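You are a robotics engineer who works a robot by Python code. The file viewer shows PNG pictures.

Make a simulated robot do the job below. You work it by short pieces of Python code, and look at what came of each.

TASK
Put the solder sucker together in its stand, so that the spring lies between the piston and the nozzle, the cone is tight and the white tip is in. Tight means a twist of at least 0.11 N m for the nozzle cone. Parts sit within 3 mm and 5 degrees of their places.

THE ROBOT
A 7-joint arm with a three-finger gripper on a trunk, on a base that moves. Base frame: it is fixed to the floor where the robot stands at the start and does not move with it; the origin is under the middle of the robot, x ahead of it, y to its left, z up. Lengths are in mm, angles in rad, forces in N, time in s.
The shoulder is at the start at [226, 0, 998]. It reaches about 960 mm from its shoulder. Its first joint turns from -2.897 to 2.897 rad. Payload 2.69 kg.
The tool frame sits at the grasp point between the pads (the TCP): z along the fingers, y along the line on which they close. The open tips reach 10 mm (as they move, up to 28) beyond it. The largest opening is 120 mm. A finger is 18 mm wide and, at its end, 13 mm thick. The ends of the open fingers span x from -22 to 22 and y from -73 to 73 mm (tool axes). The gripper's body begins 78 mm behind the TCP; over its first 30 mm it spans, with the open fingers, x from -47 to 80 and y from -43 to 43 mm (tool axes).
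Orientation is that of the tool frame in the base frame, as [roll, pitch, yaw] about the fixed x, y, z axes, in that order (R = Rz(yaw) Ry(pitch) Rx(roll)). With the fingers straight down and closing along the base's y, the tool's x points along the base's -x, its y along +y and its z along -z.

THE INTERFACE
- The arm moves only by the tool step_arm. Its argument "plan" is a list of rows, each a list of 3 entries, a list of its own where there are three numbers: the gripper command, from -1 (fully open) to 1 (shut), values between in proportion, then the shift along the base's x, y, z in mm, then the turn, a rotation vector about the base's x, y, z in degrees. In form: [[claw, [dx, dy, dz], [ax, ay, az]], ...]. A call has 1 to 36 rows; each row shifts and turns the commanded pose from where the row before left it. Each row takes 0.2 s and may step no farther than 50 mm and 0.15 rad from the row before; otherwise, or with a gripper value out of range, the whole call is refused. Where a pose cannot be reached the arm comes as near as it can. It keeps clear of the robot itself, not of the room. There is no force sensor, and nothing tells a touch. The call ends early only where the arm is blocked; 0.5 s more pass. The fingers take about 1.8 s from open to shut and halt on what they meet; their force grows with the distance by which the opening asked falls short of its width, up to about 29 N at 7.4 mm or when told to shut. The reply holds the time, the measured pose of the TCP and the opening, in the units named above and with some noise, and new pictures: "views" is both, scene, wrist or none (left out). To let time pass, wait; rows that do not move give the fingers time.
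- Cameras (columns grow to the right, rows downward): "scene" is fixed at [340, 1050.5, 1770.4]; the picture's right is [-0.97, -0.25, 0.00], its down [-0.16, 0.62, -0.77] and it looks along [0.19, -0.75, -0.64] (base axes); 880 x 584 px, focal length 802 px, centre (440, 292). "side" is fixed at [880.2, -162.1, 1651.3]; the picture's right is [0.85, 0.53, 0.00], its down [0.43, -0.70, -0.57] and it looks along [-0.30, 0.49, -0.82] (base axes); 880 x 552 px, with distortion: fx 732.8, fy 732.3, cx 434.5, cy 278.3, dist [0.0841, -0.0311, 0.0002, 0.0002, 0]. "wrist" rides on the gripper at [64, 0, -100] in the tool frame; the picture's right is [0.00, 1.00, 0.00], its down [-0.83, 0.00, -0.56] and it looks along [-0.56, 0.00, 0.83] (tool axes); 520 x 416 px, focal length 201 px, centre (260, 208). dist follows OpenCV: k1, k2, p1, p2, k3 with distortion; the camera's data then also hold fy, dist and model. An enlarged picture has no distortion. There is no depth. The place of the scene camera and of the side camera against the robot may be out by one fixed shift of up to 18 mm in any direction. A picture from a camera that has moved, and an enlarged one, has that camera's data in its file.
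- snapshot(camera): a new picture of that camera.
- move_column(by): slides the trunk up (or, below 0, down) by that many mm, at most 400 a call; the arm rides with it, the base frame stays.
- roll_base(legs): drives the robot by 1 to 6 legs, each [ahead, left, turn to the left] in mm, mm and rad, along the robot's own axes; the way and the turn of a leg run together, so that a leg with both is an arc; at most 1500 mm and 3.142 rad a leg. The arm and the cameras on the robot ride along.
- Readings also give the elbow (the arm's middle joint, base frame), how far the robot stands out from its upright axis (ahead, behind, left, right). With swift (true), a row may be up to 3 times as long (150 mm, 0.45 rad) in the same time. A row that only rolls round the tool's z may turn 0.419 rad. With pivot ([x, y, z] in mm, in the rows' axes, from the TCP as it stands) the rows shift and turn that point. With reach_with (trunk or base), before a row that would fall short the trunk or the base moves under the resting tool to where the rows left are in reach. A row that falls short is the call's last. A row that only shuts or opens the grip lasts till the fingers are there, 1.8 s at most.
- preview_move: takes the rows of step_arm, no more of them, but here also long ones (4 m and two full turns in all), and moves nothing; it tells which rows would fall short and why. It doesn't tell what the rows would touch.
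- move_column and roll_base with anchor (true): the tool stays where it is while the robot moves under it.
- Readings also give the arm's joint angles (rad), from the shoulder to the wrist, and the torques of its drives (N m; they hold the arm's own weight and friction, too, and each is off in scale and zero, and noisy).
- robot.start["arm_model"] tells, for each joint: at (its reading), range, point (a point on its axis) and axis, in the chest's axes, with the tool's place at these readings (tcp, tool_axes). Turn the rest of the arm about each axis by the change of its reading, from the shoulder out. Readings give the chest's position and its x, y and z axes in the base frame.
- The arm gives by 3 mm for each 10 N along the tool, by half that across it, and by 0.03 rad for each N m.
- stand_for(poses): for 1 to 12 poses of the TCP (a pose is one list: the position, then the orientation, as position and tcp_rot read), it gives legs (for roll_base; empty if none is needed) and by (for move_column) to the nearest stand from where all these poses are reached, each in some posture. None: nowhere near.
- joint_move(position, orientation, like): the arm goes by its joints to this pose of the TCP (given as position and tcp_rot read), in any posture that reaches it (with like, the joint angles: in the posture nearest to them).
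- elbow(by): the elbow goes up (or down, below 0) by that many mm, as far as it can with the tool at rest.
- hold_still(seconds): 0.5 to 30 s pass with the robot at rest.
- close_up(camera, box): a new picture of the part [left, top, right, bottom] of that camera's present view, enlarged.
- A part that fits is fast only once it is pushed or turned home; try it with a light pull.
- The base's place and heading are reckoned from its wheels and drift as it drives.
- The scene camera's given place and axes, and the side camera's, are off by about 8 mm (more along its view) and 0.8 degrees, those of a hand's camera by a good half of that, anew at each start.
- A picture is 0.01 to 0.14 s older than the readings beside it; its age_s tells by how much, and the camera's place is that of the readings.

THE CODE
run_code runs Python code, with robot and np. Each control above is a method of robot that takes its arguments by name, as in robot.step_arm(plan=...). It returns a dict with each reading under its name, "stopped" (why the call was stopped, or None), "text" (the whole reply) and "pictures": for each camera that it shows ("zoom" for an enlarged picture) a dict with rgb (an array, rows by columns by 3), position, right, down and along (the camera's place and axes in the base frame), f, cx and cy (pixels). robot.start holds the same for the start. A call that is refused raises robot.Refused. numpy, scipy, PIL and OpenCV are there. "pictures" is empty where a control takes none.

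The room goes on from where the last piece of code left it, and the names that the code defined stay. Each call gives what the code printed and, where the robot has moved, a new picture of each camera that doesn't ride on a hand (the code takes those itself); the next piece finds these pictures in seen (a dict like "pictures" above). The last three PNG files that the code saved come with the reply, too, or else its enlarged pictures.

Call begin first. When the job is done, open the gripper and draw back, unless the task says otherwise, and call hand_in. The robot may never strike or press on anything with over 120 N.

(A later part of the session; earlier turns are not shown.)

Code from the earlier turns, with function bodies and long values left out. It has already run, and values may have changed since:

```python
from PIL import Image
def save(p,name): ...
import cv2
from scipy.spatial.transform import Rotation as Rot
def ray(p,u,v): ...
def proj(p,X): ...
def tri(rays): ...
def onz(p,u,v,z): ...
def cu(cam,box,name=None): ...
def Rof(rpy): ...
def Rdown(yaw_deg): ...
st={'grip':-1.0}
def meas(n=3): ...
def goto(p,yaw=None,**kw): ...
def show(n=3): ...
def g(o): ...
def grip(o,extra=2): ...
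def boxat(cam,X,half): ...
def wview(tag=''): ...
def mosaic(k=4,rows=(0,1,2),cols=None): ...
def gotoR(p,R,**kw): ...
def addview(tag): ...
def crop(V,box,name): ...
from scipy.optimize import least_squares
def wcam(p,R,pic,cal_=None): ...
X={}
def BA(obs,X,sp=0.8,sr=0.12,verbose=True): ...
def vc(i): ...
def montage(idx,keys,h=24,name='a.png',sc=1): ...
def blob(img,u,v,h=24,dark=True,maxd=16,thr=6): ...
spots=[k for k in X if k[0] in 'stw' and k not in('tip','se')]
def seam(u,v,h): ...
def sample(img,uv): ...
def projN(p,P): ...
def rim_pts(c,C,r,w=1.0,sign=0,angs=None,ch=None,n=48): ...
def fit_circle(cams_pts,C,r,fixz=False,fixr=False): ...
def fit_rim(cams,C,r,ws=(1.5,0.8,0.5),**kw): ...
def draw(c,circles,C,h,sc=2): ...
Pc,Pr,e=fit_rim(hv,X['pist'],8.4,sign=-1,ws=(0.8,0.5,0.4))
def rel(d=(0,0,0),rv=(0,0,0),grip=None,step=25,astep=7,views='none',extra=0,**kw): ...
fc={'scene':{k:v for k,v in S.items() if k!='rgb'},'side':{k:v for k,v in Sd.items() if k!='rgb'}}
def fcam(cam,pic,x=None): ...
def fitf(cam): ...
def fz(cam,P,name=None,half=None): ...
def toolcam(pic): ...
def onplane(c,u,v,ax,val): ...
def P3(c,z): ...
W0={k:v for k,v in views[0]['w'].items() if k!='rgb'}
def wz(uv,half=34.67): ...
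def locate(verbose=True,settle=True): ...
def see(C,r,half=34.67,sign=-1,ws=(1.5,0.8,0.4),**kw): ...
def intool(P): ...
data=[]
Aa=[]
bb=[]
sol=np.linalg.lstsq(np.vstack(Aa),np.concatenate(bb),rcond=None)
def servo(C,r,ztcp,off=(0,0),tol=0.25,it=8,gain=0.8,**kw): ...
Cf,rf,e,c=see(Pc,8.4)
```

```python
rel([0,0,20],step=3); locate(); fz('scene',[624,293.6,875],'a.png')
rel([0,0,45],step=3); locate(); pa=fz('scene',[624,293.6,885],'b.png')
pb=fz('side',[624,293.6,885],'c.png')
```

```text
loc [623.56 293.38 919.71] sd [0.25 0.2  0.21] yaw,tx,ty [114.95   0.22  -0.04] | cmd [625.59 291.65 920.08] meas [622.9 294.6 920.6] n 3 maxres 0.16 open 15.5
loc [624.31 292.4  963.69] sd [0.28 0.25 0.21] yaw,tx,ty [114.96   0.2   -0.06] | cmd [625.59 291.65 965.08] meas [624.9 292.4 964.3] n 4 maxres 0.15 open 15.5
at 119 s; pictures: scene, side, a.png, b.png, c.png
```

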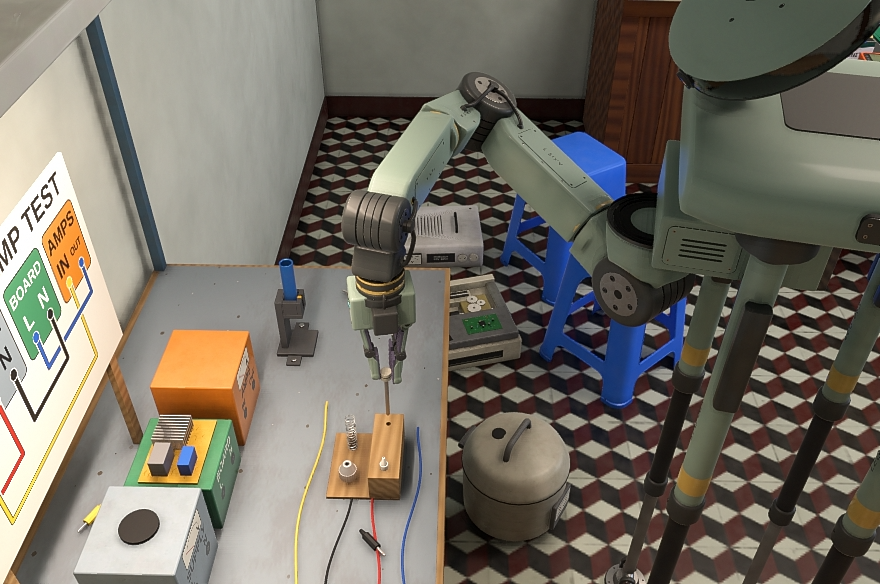

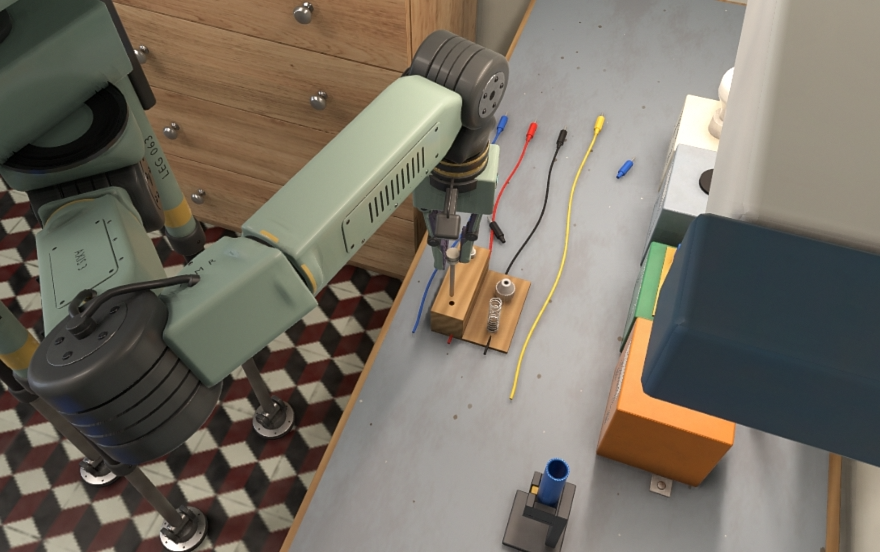

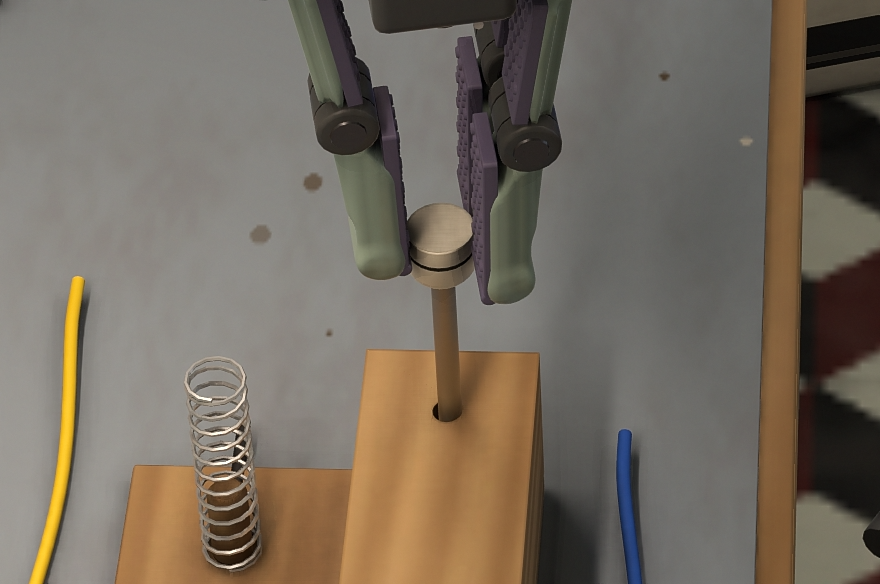

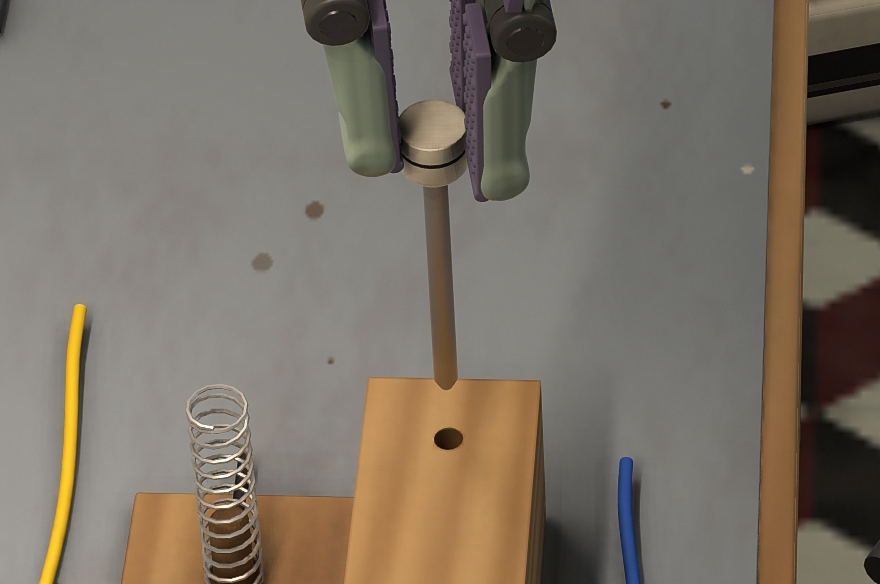

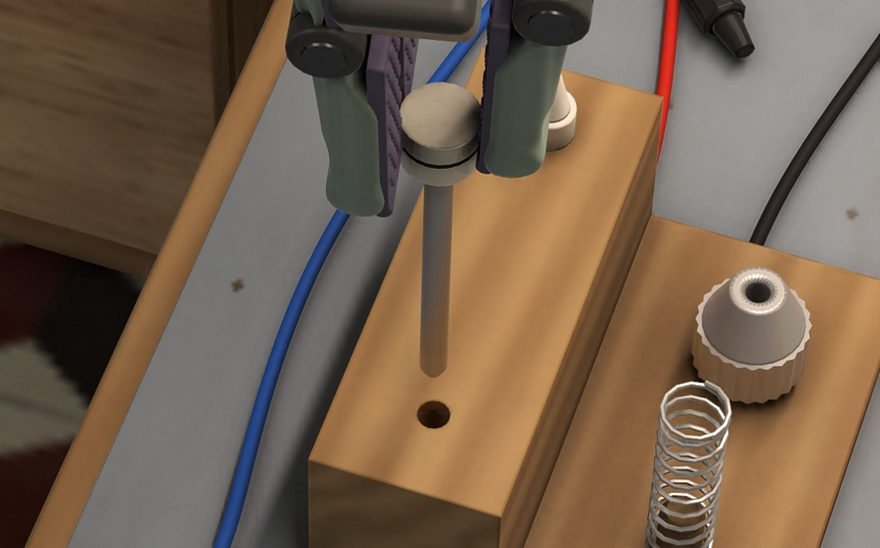

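```python
ca,cb=fcam('scene',pa),fcam('side',pb)
top=st['pe']+st['Re'].apply([0,0.4,21.9])
Cf,rf,e,cw=see(top,8.4); print('wrist',intool(Cf),rf,e)
C2,r2,e=fit_rim([ca,cb,cw],top,8.35,sign=-1,ws=(0.8,0.5),fixr=True); print('all',intool(C2),r2,e)
tipP,er=tri([ray(ca,446,385),ray(cb,433.5,372)]); print('rod end',tipP,intool(tipP),er)
cu('wrist',[225,115,315,215],'a.png')
held={'top':intool(Cf)}
r=robot.preview_move(plan=[[st['grip'],[0,0,1095-965],[0,0,0]],[st['grip'],[848-625,116-292,0],[0,0,0]]]); print(r['text'])
```

```text
wrist [-0.03  0.43 21.9 ] 8.354380780887512 0.042646758733549284
all [-0.24  0.52 22.25] 8.349871416502229 0.12083398334917828
rod end [624.11 292.18 849.75] [  0.44   0.55 113.94] [0.11, 0.11]
every row is in reach
at 119 s; pictures: scene, side, a.png
```

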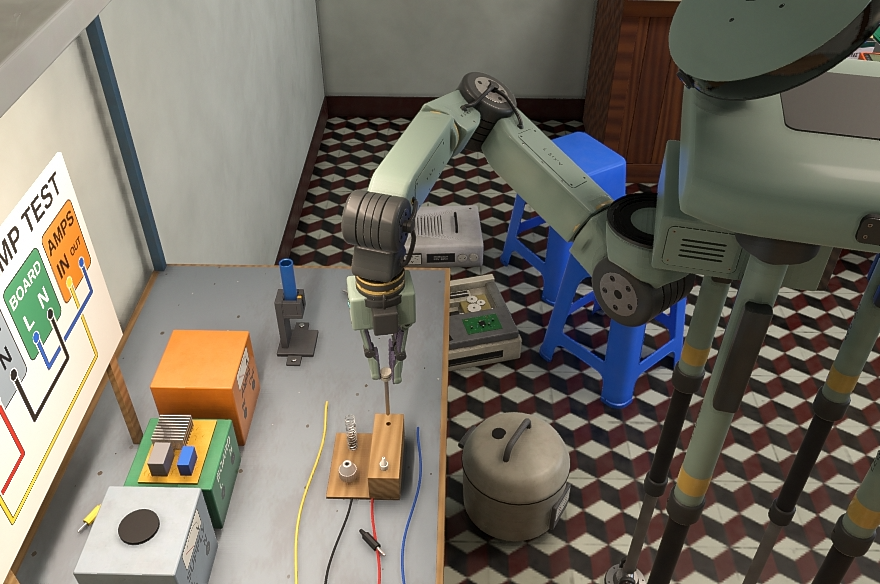

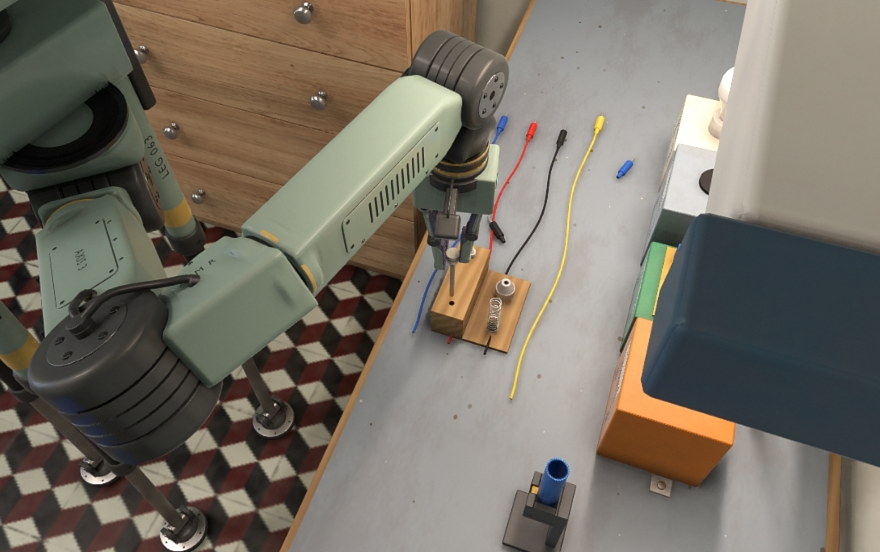

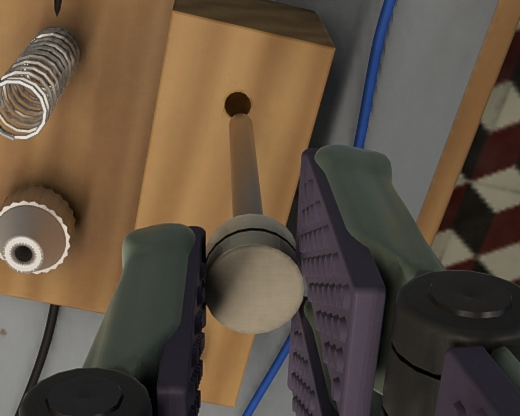

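```python
B=np.array([848.06,115.84,961.0])
cs=fcam('scene',fz('scene',B-[0,0,45])); cd=fcam('side',fz('side',B-[0,0,45]))
circ=[(B,11),(B,8.75),(B-[0,0,30],11),(B-[0,0,65],11)]
Image.fromarray(np.hstack([draw(c,circ,B-[0,0,40],140,sc=2) for c in (cs,cd)])).save('a.png')
goto([640,280,1090],step=12); goto([849,114.5,1090],step=12); locate()
fz('scene',B+[0,0,50],'b.png')
cu('wrist',[225,115,315,215],'c.png')
print(st['J'])
```

```text
loc [ 848.96  115.75 1090.15] sd [0.24 0.3  0.15] yaw,tx,ty [114.95   0.2   -0.11] | cmd [ 849.   114.5 1090. ] meas [ 849.2  116.9 1089.5] n 10 maxres 0.29 open 11.1
[ 0.65  1.98 -1.29  1.21 -1.26  1.96  1.82]
at 128 s; pictures: scene, side, a.png, b.png, c.png
```

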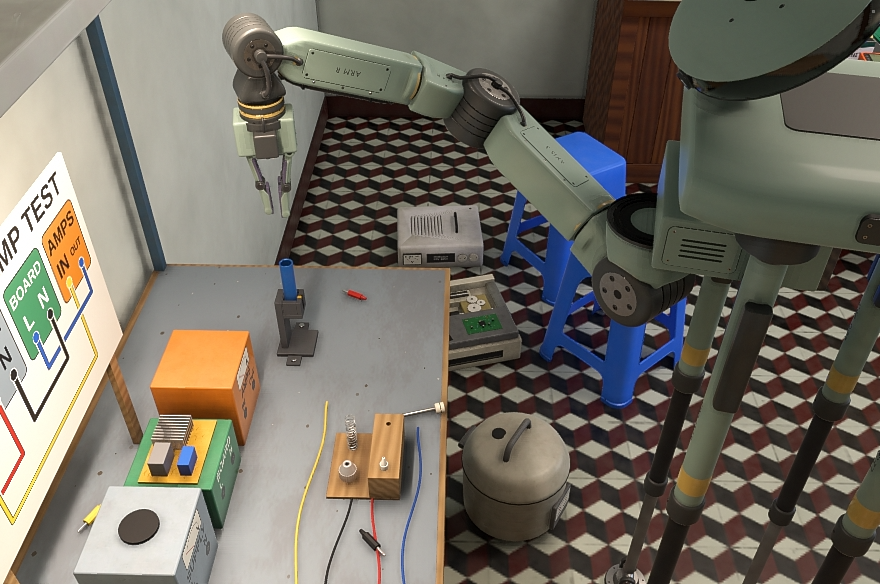

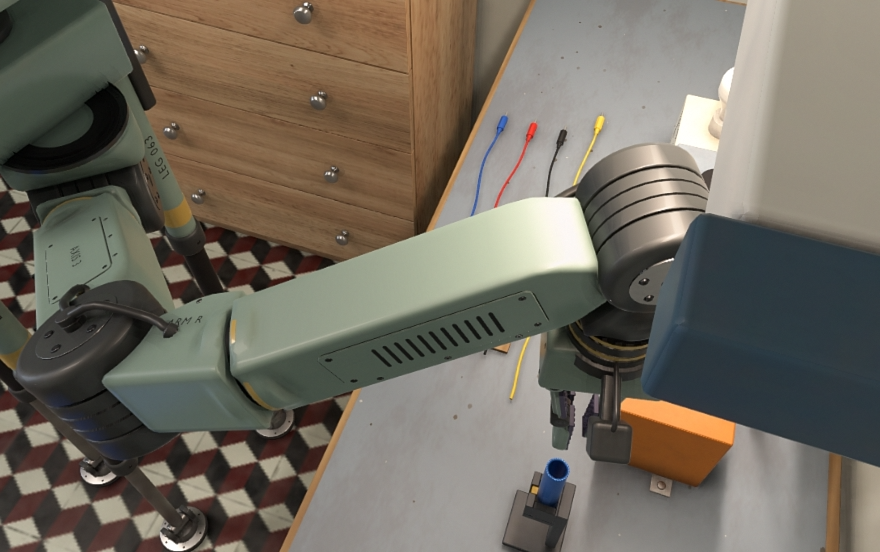

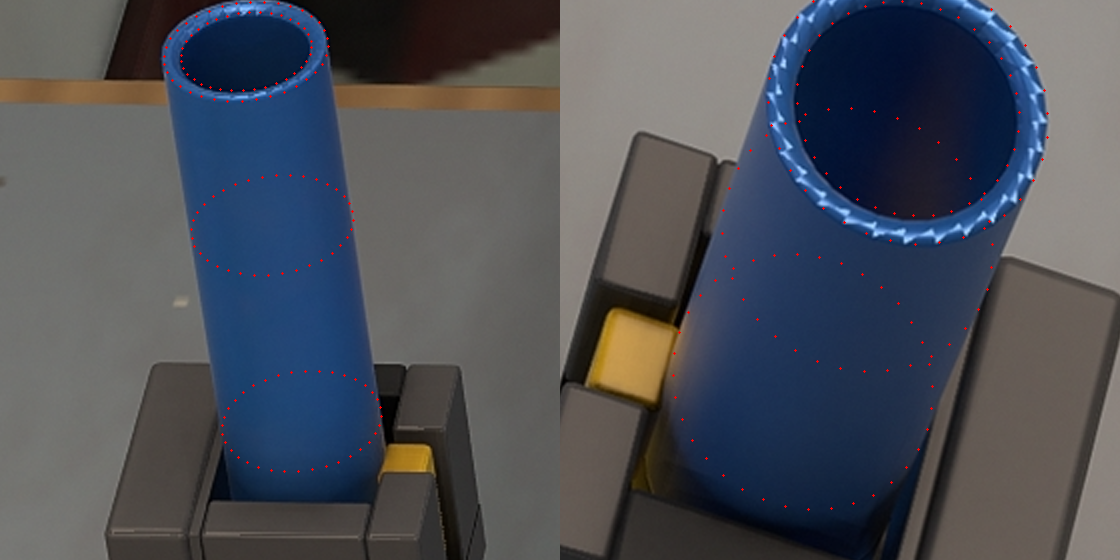

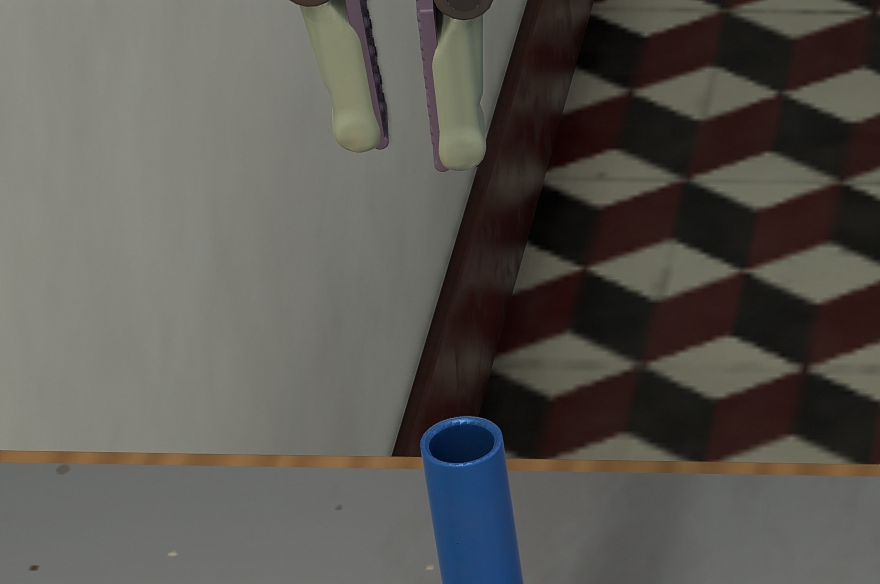

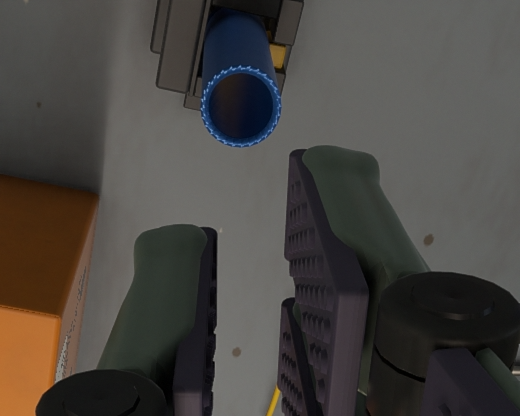

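```python
cS=fcam('scene',fc['scene'])
Pl=onz(cS,425,410,786); print(Pl)
p1=fz('scene',Pl,'a.png')
robot.hold_still(seconds=2)
p2=fz('scene',Pl,'b.png')
print(np.abs(p1['rgb'].astype(int)-p2['rgb']).max(-1).mean())
cu('scene',[310,385,430,510],'c.png')
```

```text
[589.13 213.71 786.  ]
1.272554094022416
at 130 s; pictures: scene, side, a.png, b.png, c.png
```

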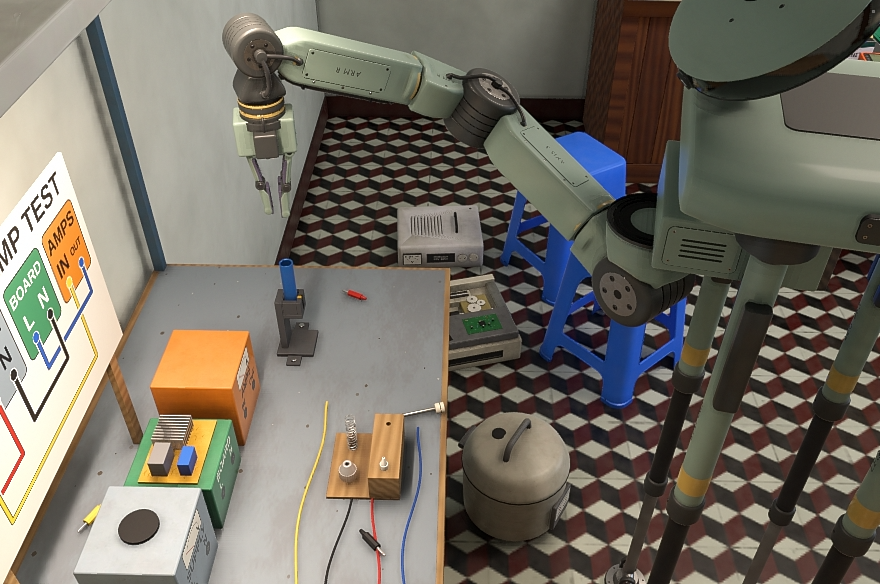

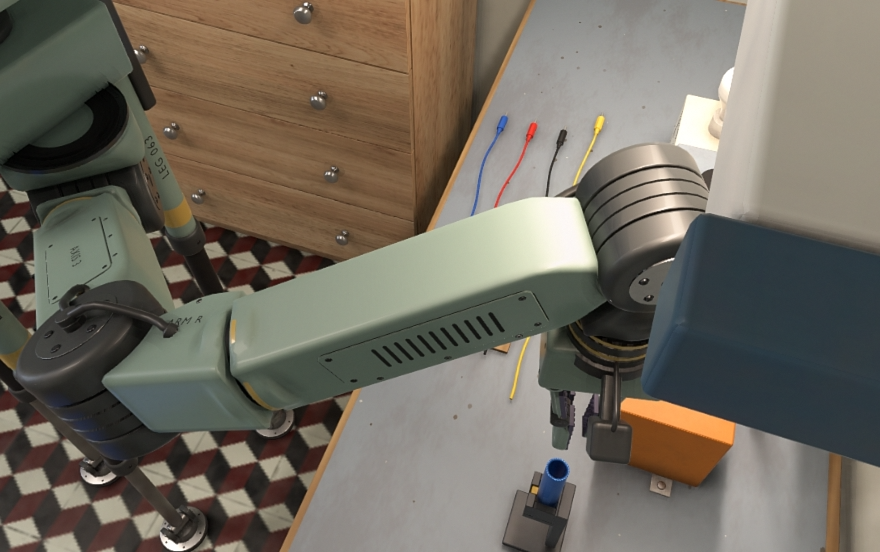

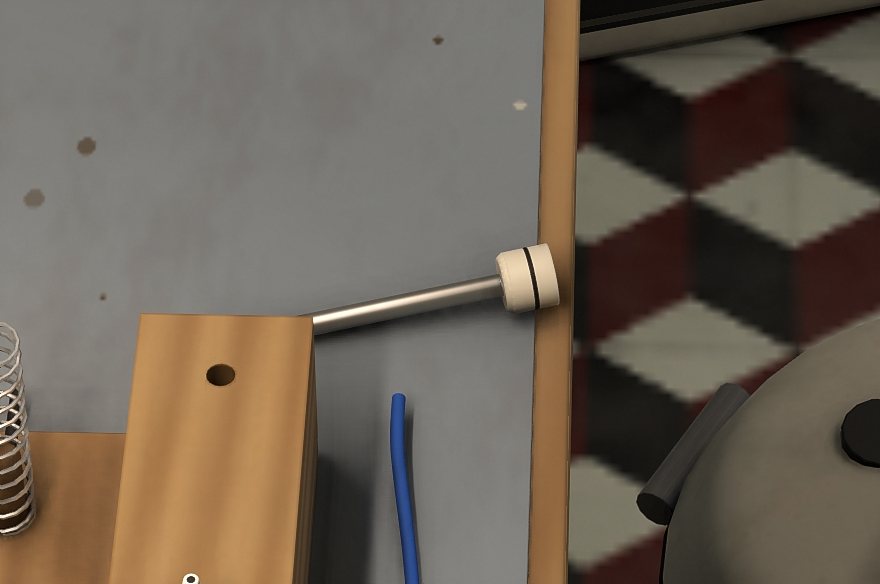

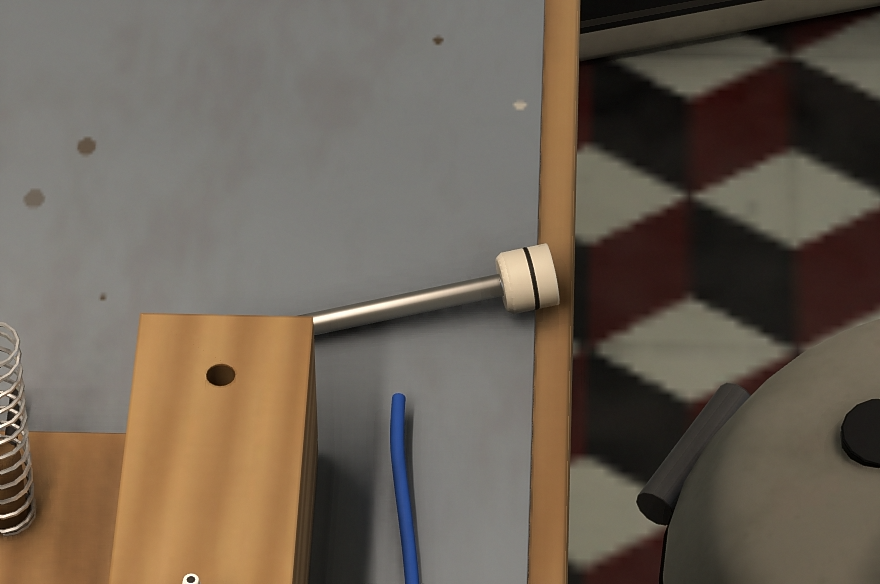

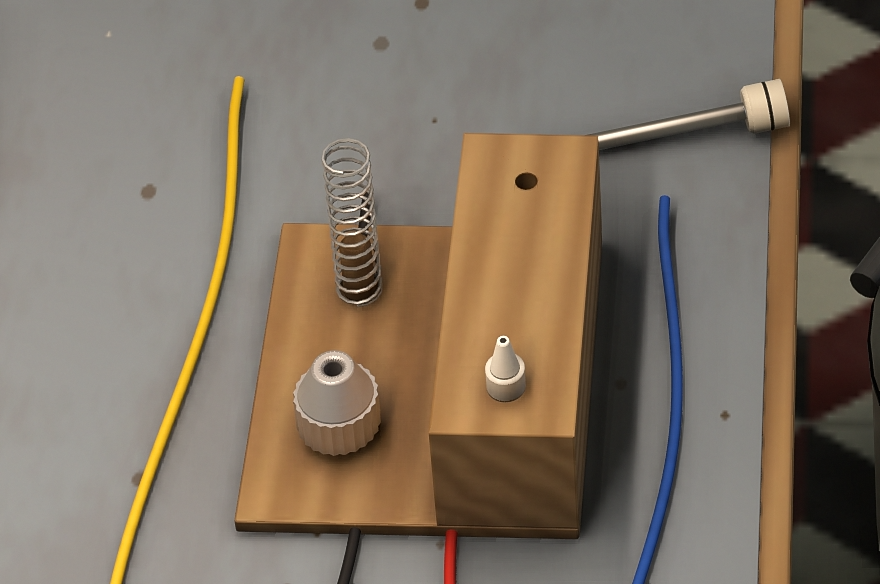

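```python
grip(30)
goto([760,170,1060],-120,astep=10); goto([620,210,980],0,astep=10); goto([600,212,880],14); locate()
wa=wcam(st['pe'],st['Re'],cu('wrist',[200,90,330,230],'a.png'))
sa=fcam('scene',fz('scene',[595,212,790],'b.png'))
sb=fcam('side',fz('side',[595,212,790],'c.png'))
print(st['J'])
```

```text
Traceback (most recent call last):
  File "code28", line 3, in <module>
    goto([760,170,1060],-120,astep=10); goto([620,210,980],0,astep=10); goto([600,212,880],14); locate()
    ~~~~^^^^^^^^^^^^^^^^^^^^^^^^^^^^^^
  File "code7", line 25, in goto
    return rel(np.array(p,float)-st['cp'],rv,**kw)
  File "code18", line 8, in rel
    r=robot.step_arm(plan=rows[i:i+36],views=views,**kw)
Refused: row 1 steps farther than a row can; nothing moved
at 131 s; pictures: scene, side
```

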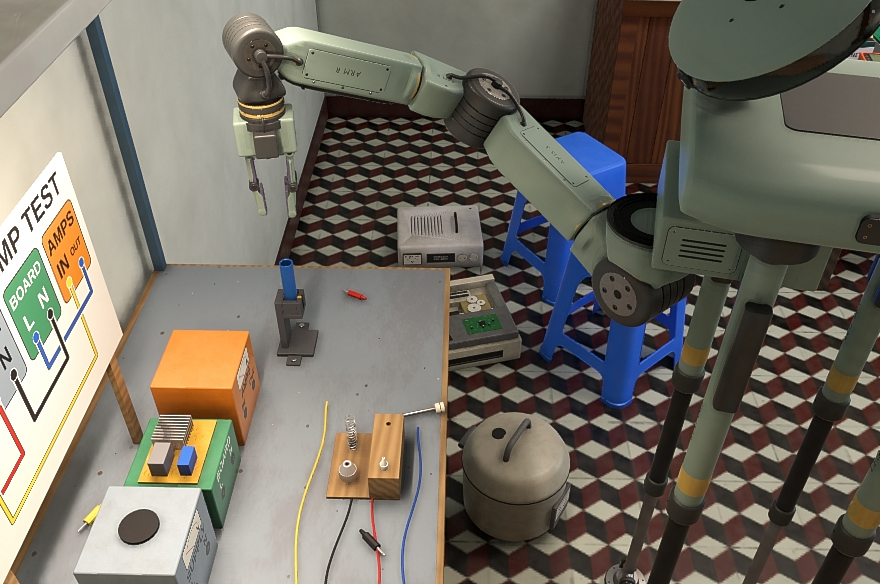

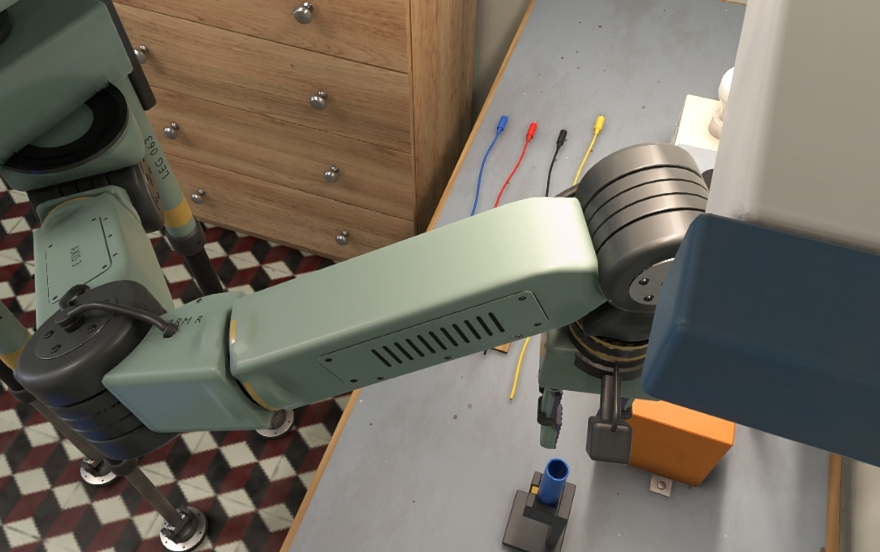

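```python
goto([760,170,1060],-120,astep=8); goto([620,210,980],0,astep=8); goto([600,212,880],14); locate()
wa=wcam(st['pe'],st['Re'],cu('wrist',[200,90,330,230],'a.png'))
sa=fcam('scene',fz('scene',[595,212,790],'b.png'))
sb=fcam('side',fz('side',[595,212,790],'c.png'))
print(st['J'])
```

```text
loc [598.3  214.2  879.09] sd [0.08 0.15 0.13] yaw,tx,ty [13.76 -0.15 -0.2 ] | cmd [600. 212. 880.] meas [598.9 214.4 879.9] n 5 maxres 0.20 open 30.1
[ 0.85  1.71 -1.34  2.36 -1.31  1.63 -1.84]
at 140 s; pictures: scene, side, a.png, b.png, c.png
```

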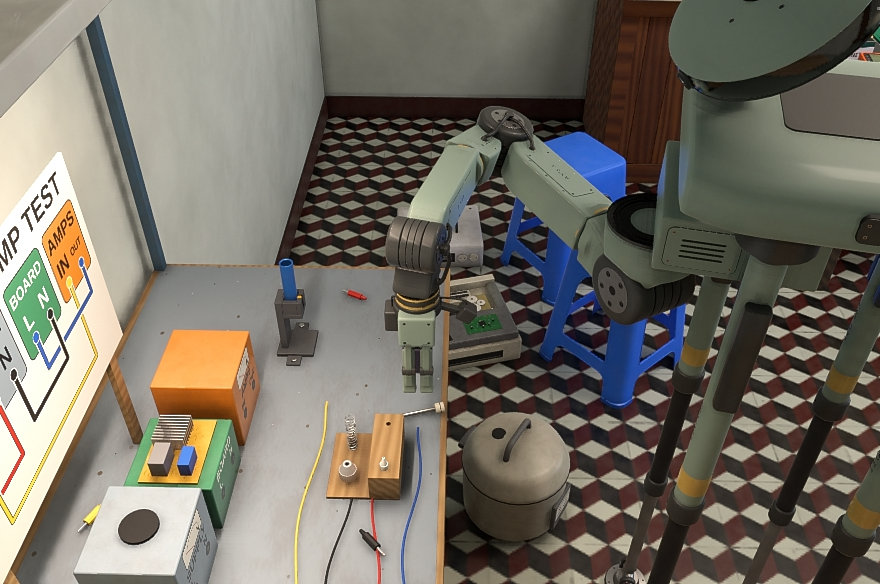

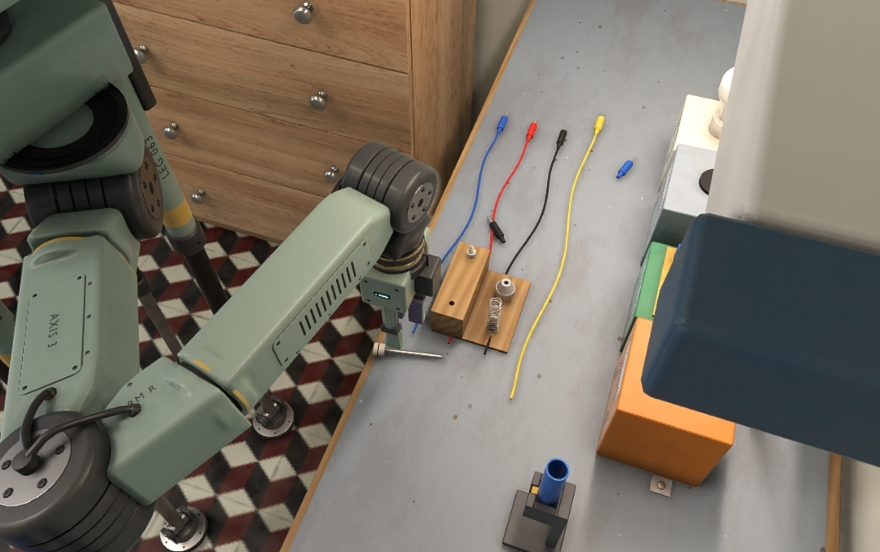

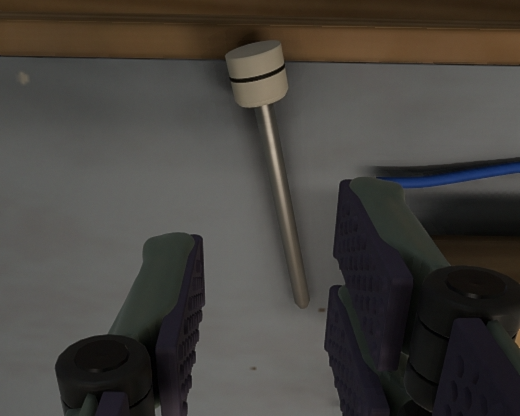

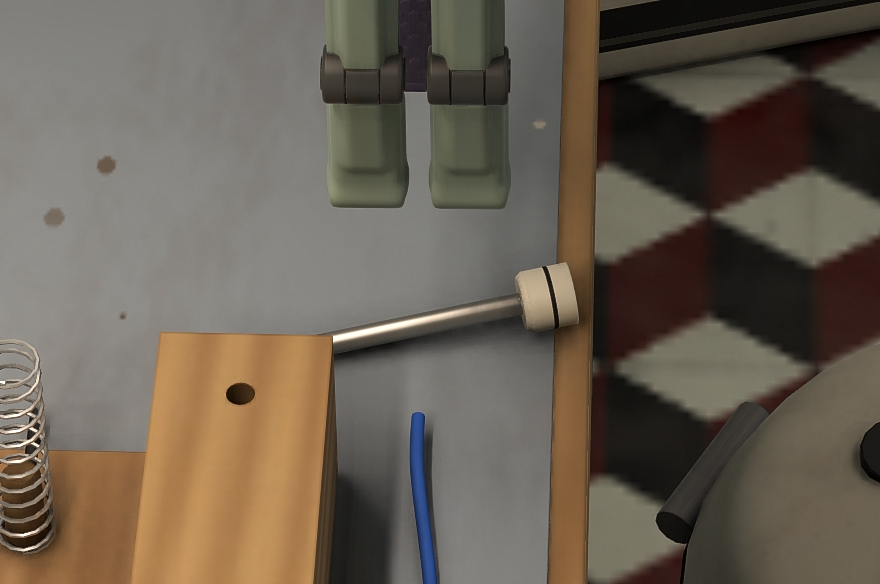

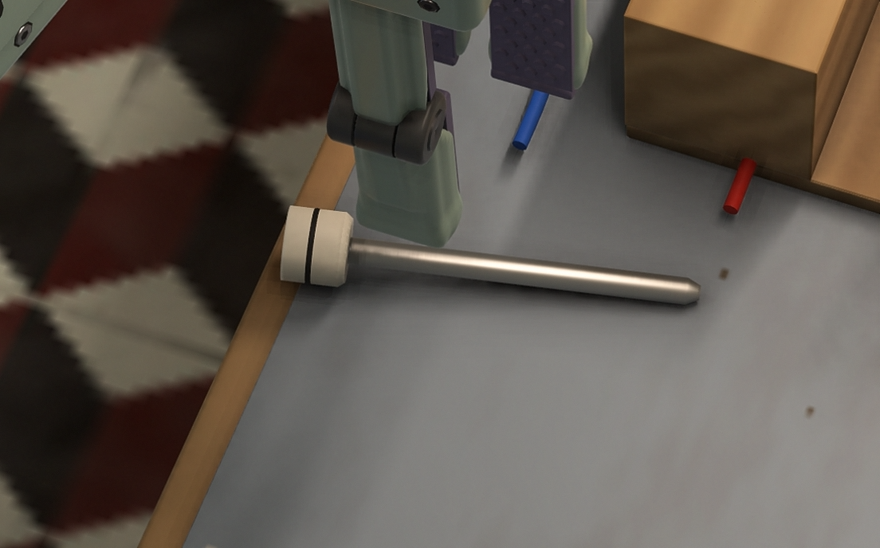

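```python
H0,e=tri([ray(sa,573,294),ray(sb,287,243),ray(wa,253,50)]);print(H0,e)
H1,e=tri([ray(sa,521,304),ray(sb,350,251)]);print(H1,e)
E0,e=tri([ray(sb,698,292),ray(wa,303.3,305)]);print(E0,e)
ax=(E0-H0)/np.linalg.norm(E0-H0); print(np.linalg.norm(E0-H0),np.linalg.norm(H1-H0),np.degrees(np.arctan2(ax[1],ax[0])),np.degrees(np.arcsin(ax[2])))
print('edge',onz(sa,585,584,779),onz(sa,600,0,779),'wire',onz(sa,418,413,781))
def line_im(c,pts,name):
    im=c['rgb'].copy()
    for P in pts:
        u,v=proj(c,P); cv2.circle(im,(int(u),int(v)),1,(255,0,0),-1)
    Image.fromarray(im).save(name)
pts=[H0+ax*s for s in range(0,95,6)]
line_im(sa,pts,'a.png');line_im(wa,pts,'b.png')
```

```text
[561.   201.54 787.56] [0.31, 0.16, 0.16]
[573.63 207.73 786.69] [0.12, 0.12]
[642.61 242.81 781.43] [0.1, 0.1]
91.6613298643596 14.099188917885664 26.822355311974604 -3.8357248602435434
edge [535.2  289.18 779.  ] [583.04  81.48 779.  ] wire [591.41 246.7  781.  ]
at 140 s; pictures: a.png, b.png
```

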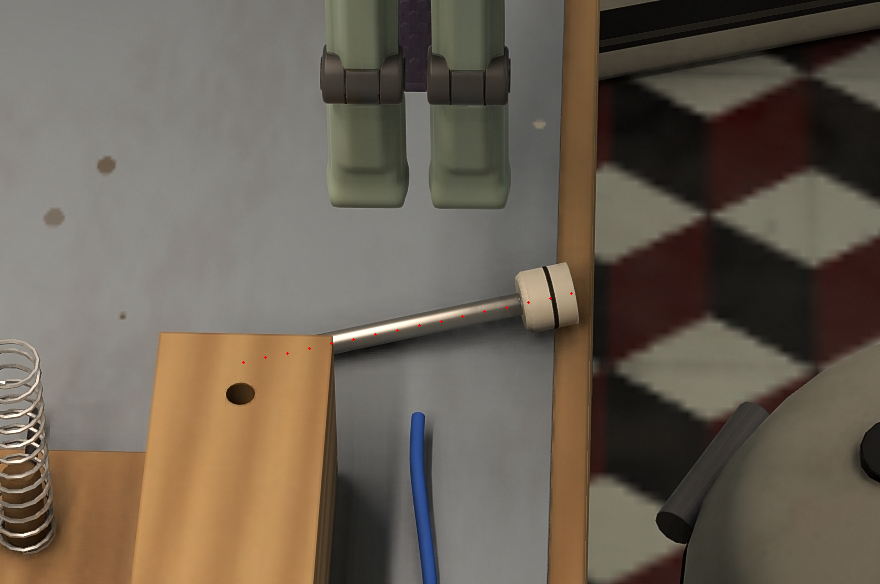

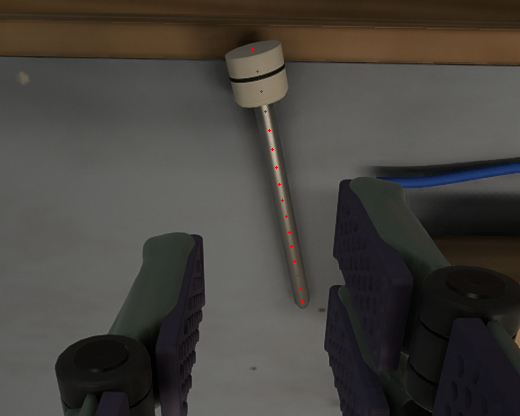

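```python
G=H0+ax*38.5
def servo_to(P,tol=0.5,ztol=0.6,it=6,gain=0.8,verbose=True):
    for i in range(it):
        pe,Re=locate(False); d=np.array(P)-pe
        if verbose: print('  tcp',pe,'err',d,'open %.1f'%st['open'])
        if np.hypot(d[0],d[1])<tol and abs(d[2])<ztol: return True
        if i<it-1: rel([d[0]*gain,d[1]*gain,d[2]*(1 if abs(d[2])>2 else 0.7)],step=5)
    return False
goto([G[0]+1.5,G[1]-2,850],27.0,grip=g(16),step=10)
servo_to([G[0],G[1],825],tol=0.8,ztol=1.2)
servo_to([G[0],G[1],811],tol=0.8,ztol=1.2)
locate()
fz('scene',[595,212,790],'a.png');fz('side',[595,212,790],'b.png');cu('wrist',[200,110,330,230],'c.png')
```

```text
tcp [595.07 218.91 849.41] err [  0.21  -0.04 -24.41] open 16.0
  tcp [594.53 218.06 825.39] err [ 0.75  0.82 -0.39] open 16.0
  tcp [595.4  219.08 825.43] err [-0.13 -0.2  -0.43] open 16.0
  tcp [595.34 219.11 825.43] err [ -0.06  -0.24 -14.43] open 16.0
Traceback (most recent call last):
  File "code31", line 12, in <module>
    servo_to([G[0],G[1],811],tol=0.8,ztol=1.2)
    ~~~~~~~~^^^^^^^^^^^^^^^^^^^^^^^^^^^^^^^^^^
  File "code31", line 5, in servo_to
    pe,Re=locate(False); d=np.array(P)-pe
          ~~~~~~^^^^^^^
  File "code20", line 21, in locate
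    s=least_squares(res,np.zeros(6),loss='soft_l1',f_scale=2)
  File "code20", line 20, in res
    return np.r_[np.concatenate([proj(wcam(p+x[:3],RR,z),X[k])-b for z,k,b in ob])/0.3,x[:3]/1.5,x[3:]/0.1]
                 ~~~~~~~~~~~~~~^^^^^^^^^^^^^^^^^^^^^^^^^^^^^^^^^^^^^^^^^^^^^^^^^^^
ValueError: need at least one array to concatenate
at 146 s; pictures: scene, side, 898_zoom.png, 899_zoom.png, 900_zoom.png
```

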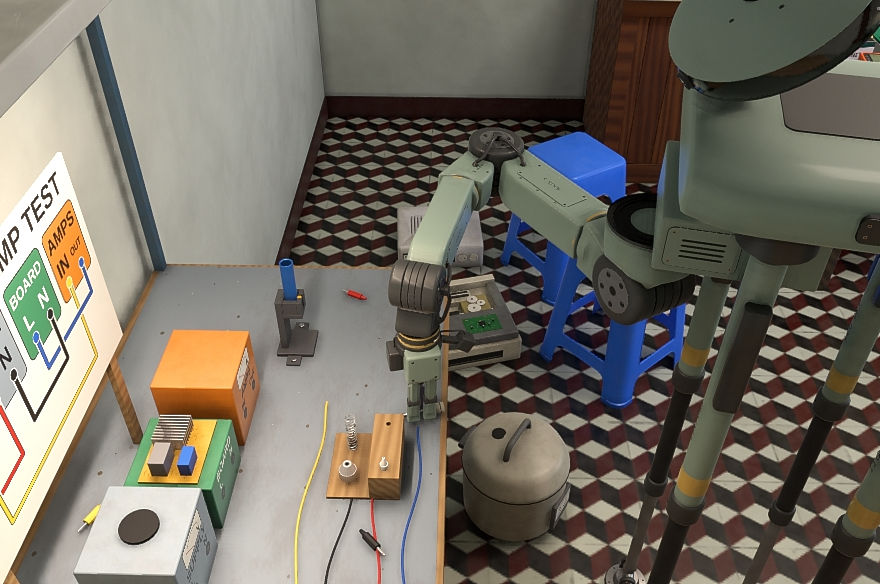

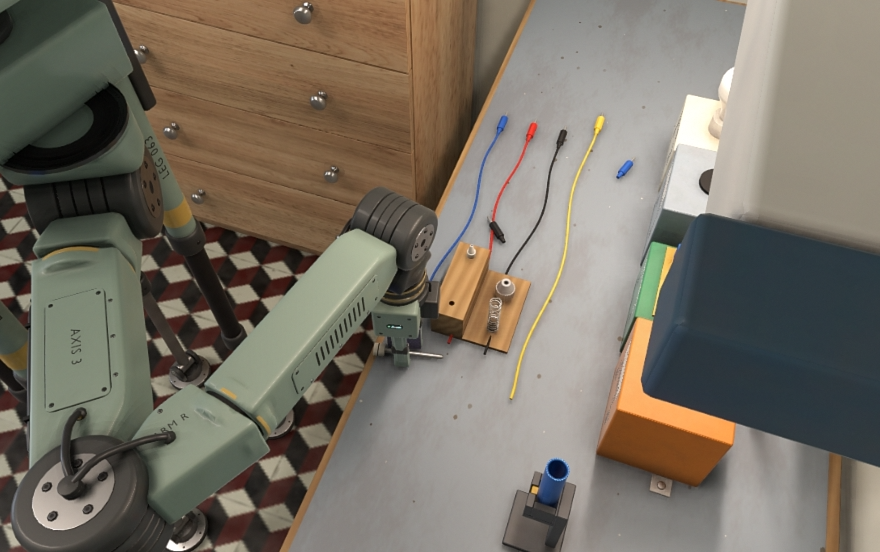

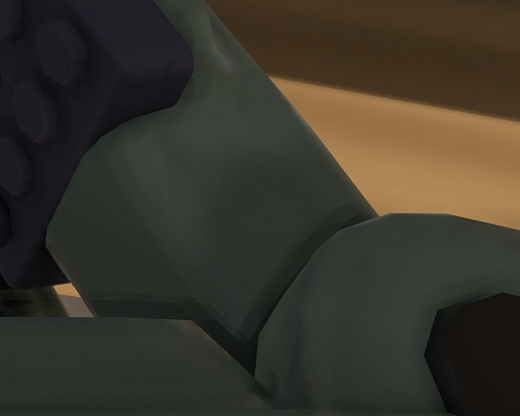

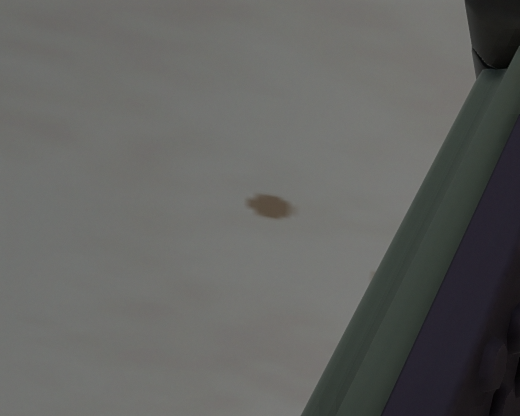

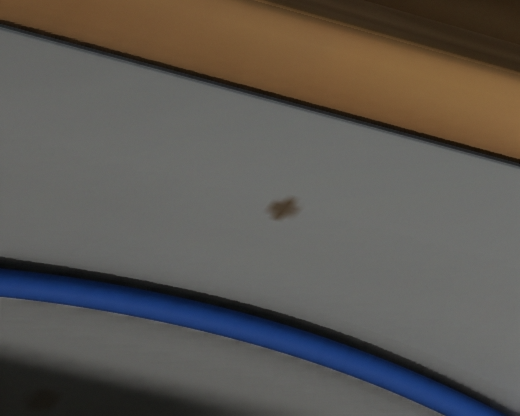

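```python
def locate(verbose=True):
    p,R=meas(1)
    ob=[]
    c=wcam(p,R,W0)
    for k in spots:
        dep=(X[k]-c['position'])@c['along']
        if dep<40: continue
        uv=proj(c,X[k])
        if not(8<uv[0]<512 and 8<uv[1]<310): continue
        z=wz(uv); u,v=proj(wcam(p,R,z),X[k]); md=8+4.0*1205/dep
        for h in (70,50,34,24,16):
            if h>md*1.6+10: continue
            b=blob(z['rgb'],u,v,h=h,dark=k[0]!='w',maxd=md)
            if b is not None: ob.append((z,k,b)); break
    while True:
        def res(x): 
            RR=Rot.from_rotvec(x[3:],degrees=True)*R
            return np.r_[np.concatenate([proj(wcam(p+x[:3],RR,z),X[k])-b for z,k,b in ob]+[np.zeros(2)])/0.3,x[:3]/1.5,x[3:]/0.1]
        s=least_squares(res,np.zeros(6),loss='soft_l1',f_scale=2)
        e=np.linalg.norm(s.fun[:-6].reshape(-1,2),axis=1)*0.3
        if e.max()>1.5: ob.pop(int(e.argmax()))
        else: break
    pe=p+s.x[:3]; Re=Rot.from_rotvec(s.x[3:],degrees=True)*R
    cov=np.linalg.inv(s.jac.T@s.jac); eu=(Re*Rdown(0).inv()).as_euler('zxy',degrees=True)
    st['pe'],st['Re'],st['n']=pe,Re,len(ob)
    if verbose: print('loc',pe,'sd',np.sqrt(np.diag(cov))[:3],'yaw,tx,ty',eu,'| cmd',st['cp'],'meas',p,'n',len(ob),'maxres %.2f'%e.max(),'open %.1f'%st['open'])
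    return pe,Re
locate(); print(st['T'],st['J'])
fz('scene',[595,212,790],'a.png');fz('side',[595,212,790],'b.png');cu('wrist',[200,110,330,230],'c.png')
```

```text
loc [596.59 218.21 810.61] sd [0.18 0.18 0.1 ] yaw,tx,ty [27.14 -0.09 -0.15] | cmd [597.49 217.3  810.89] meas [595.1 219.8 811.3] n 2 maxres 0.06 open 16.0
[-0.39 13.09  8.09 -1.34  0.1   0.14  0.11] [ 0.83  1.62 -1.52  2.4  -1.51  1.57 -2.04]
at 147 s; pictures: scene, side, a.png, b.png, c.png
```

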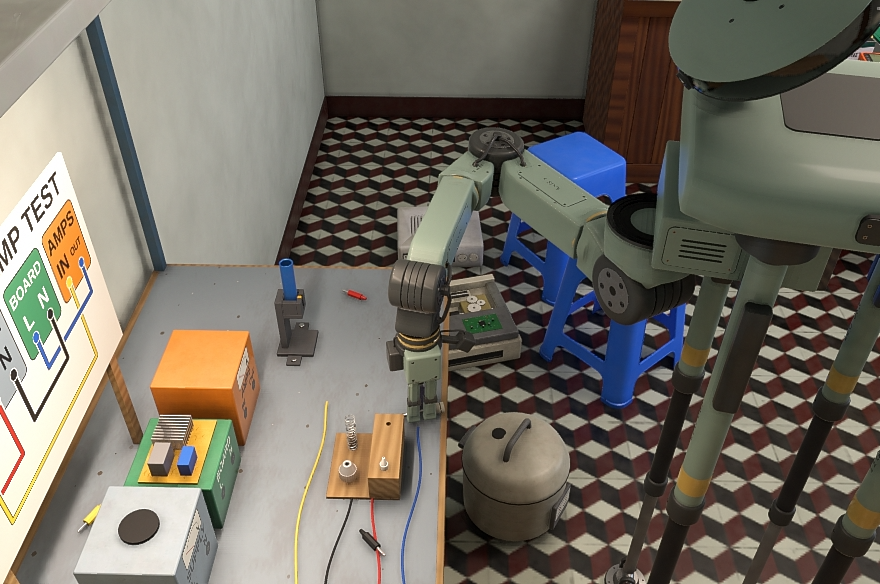

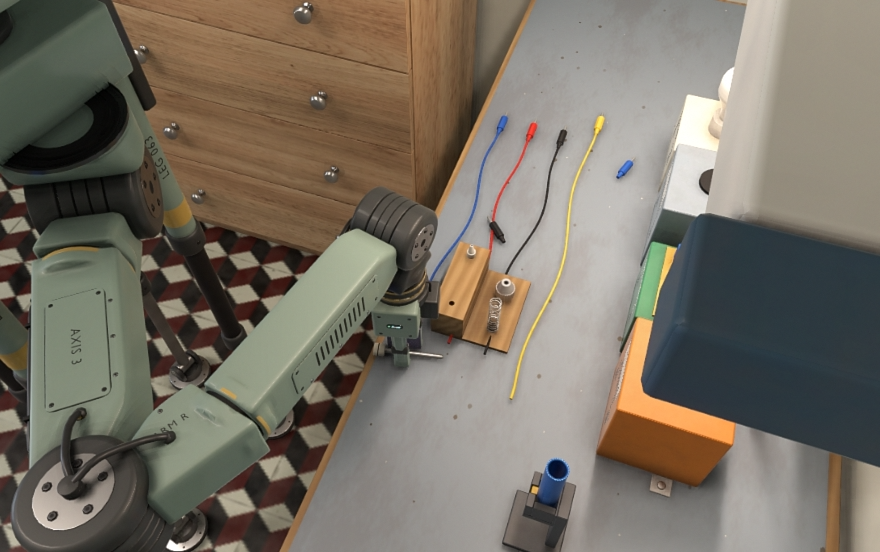

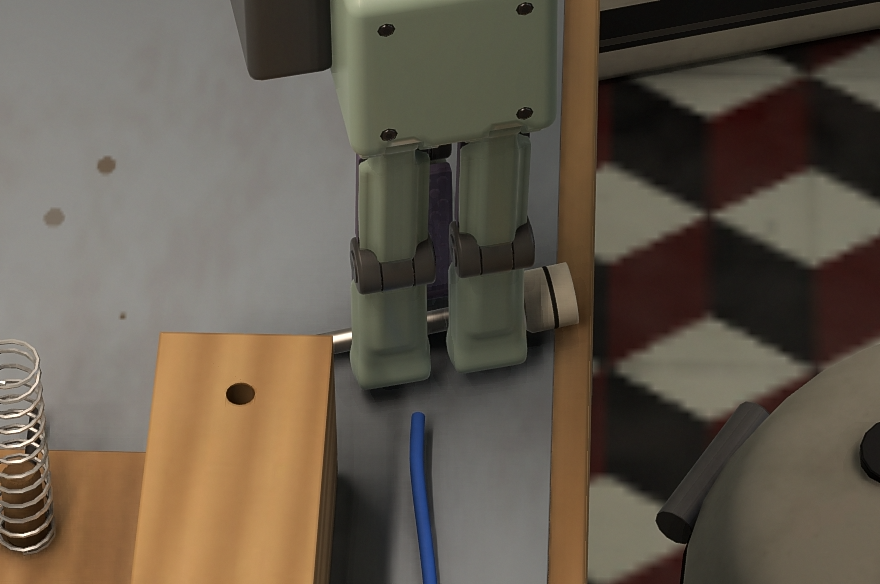

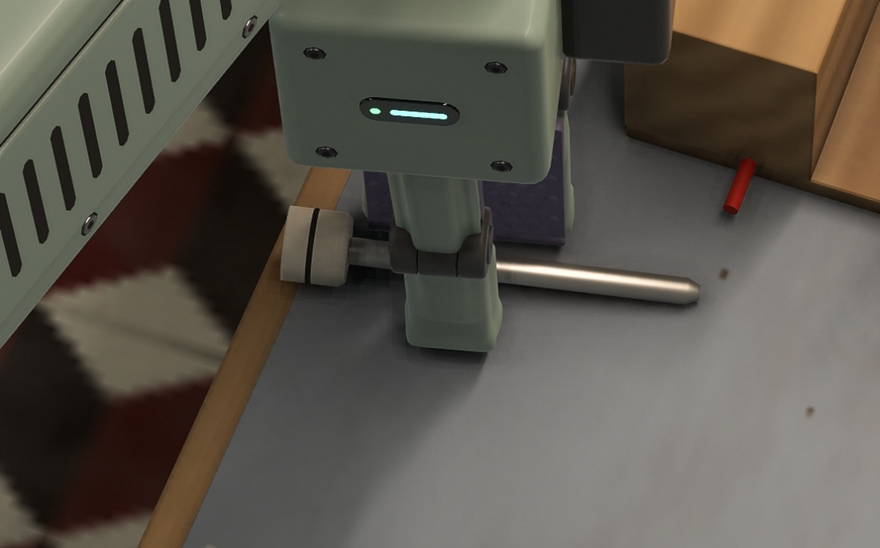

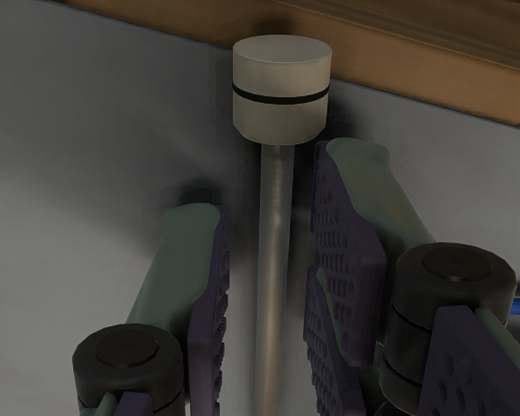

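```python
rel([-0.6,0.8,-1.5]); locate(); print(st['T'])
for i in range(4):
    rel([0,0,-1]); locate(); print(st['T'])
    if st['pe'][2]<806.3 or st['pe'][2]-st['cp'][2]>1.2: break
fz('scene',[595,212,790],'a.png');fz('side',[595,212,790],'b.png');cu('wrist',[200,110,330,230],'c.png')
```

```text
loc [595.2  219.13 808.59] sd [0.09 0.08 0.11] yaw,tx,ty [27.07 -0.16 -0.17] | cmd [596.89 218.1  809.39] meas [595.2 219.3 809.1] n 3 maxres 0.22 open 16.0
[-0.3  13.01  7.98 -1.3   0.14  0.15  0.11]
loc [595.36 218.96 807.58] sd [0.17 0.18 0.1 ] yaw,tx,ty [27.14 -0.08 -0.13] | cmd [596.89 218.1  808.39] meas [595.9 220.1 808.6] n 2 maxres 0.05 open 16.0
[-0.26 12.91  7.77 -1.13  0.12  0.16  0.09]
loc [596.22 219.25 806.92] sd [0.17 0.18 0.1 ] yaw,tx,ty [27.14 -0.14 -0.05] | cmd [596.89 218.1  807.39] meas [595.  221.3 808.1] n 2 maxres 0.05 open 16.0
[-0.35 13.13  7.67 -1.38  0.04  0.13  0.12]
loc [596.08 219.45 806.79] sd [0.17 0.18 0.1 ] yaw,tx,ty [27.13 -0.02 -0.11] | cmd [596.89 218.1  806.39] meas [594.9 221.4 808. ] n 2 maxres 0.05 open 16.0
[-0.62 12.23  6.46 -1.3   0.09  0.07  0.09]
loc [596.   219.58 806.76] sd [0.16 0.17 0.09] yaw,tx,ty [27.13 -0.02 -0.1 ] | cmd [596.89 218.1  805.39] meas [595.6 221.  807.8] n 2 maxres 0.05 open 15.5
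[-0.94 11.89  5.95 -0.95  0.05 -0.14  0.11]
at 152 s; pictures: scene, side, a.png, b.png, c.png
```

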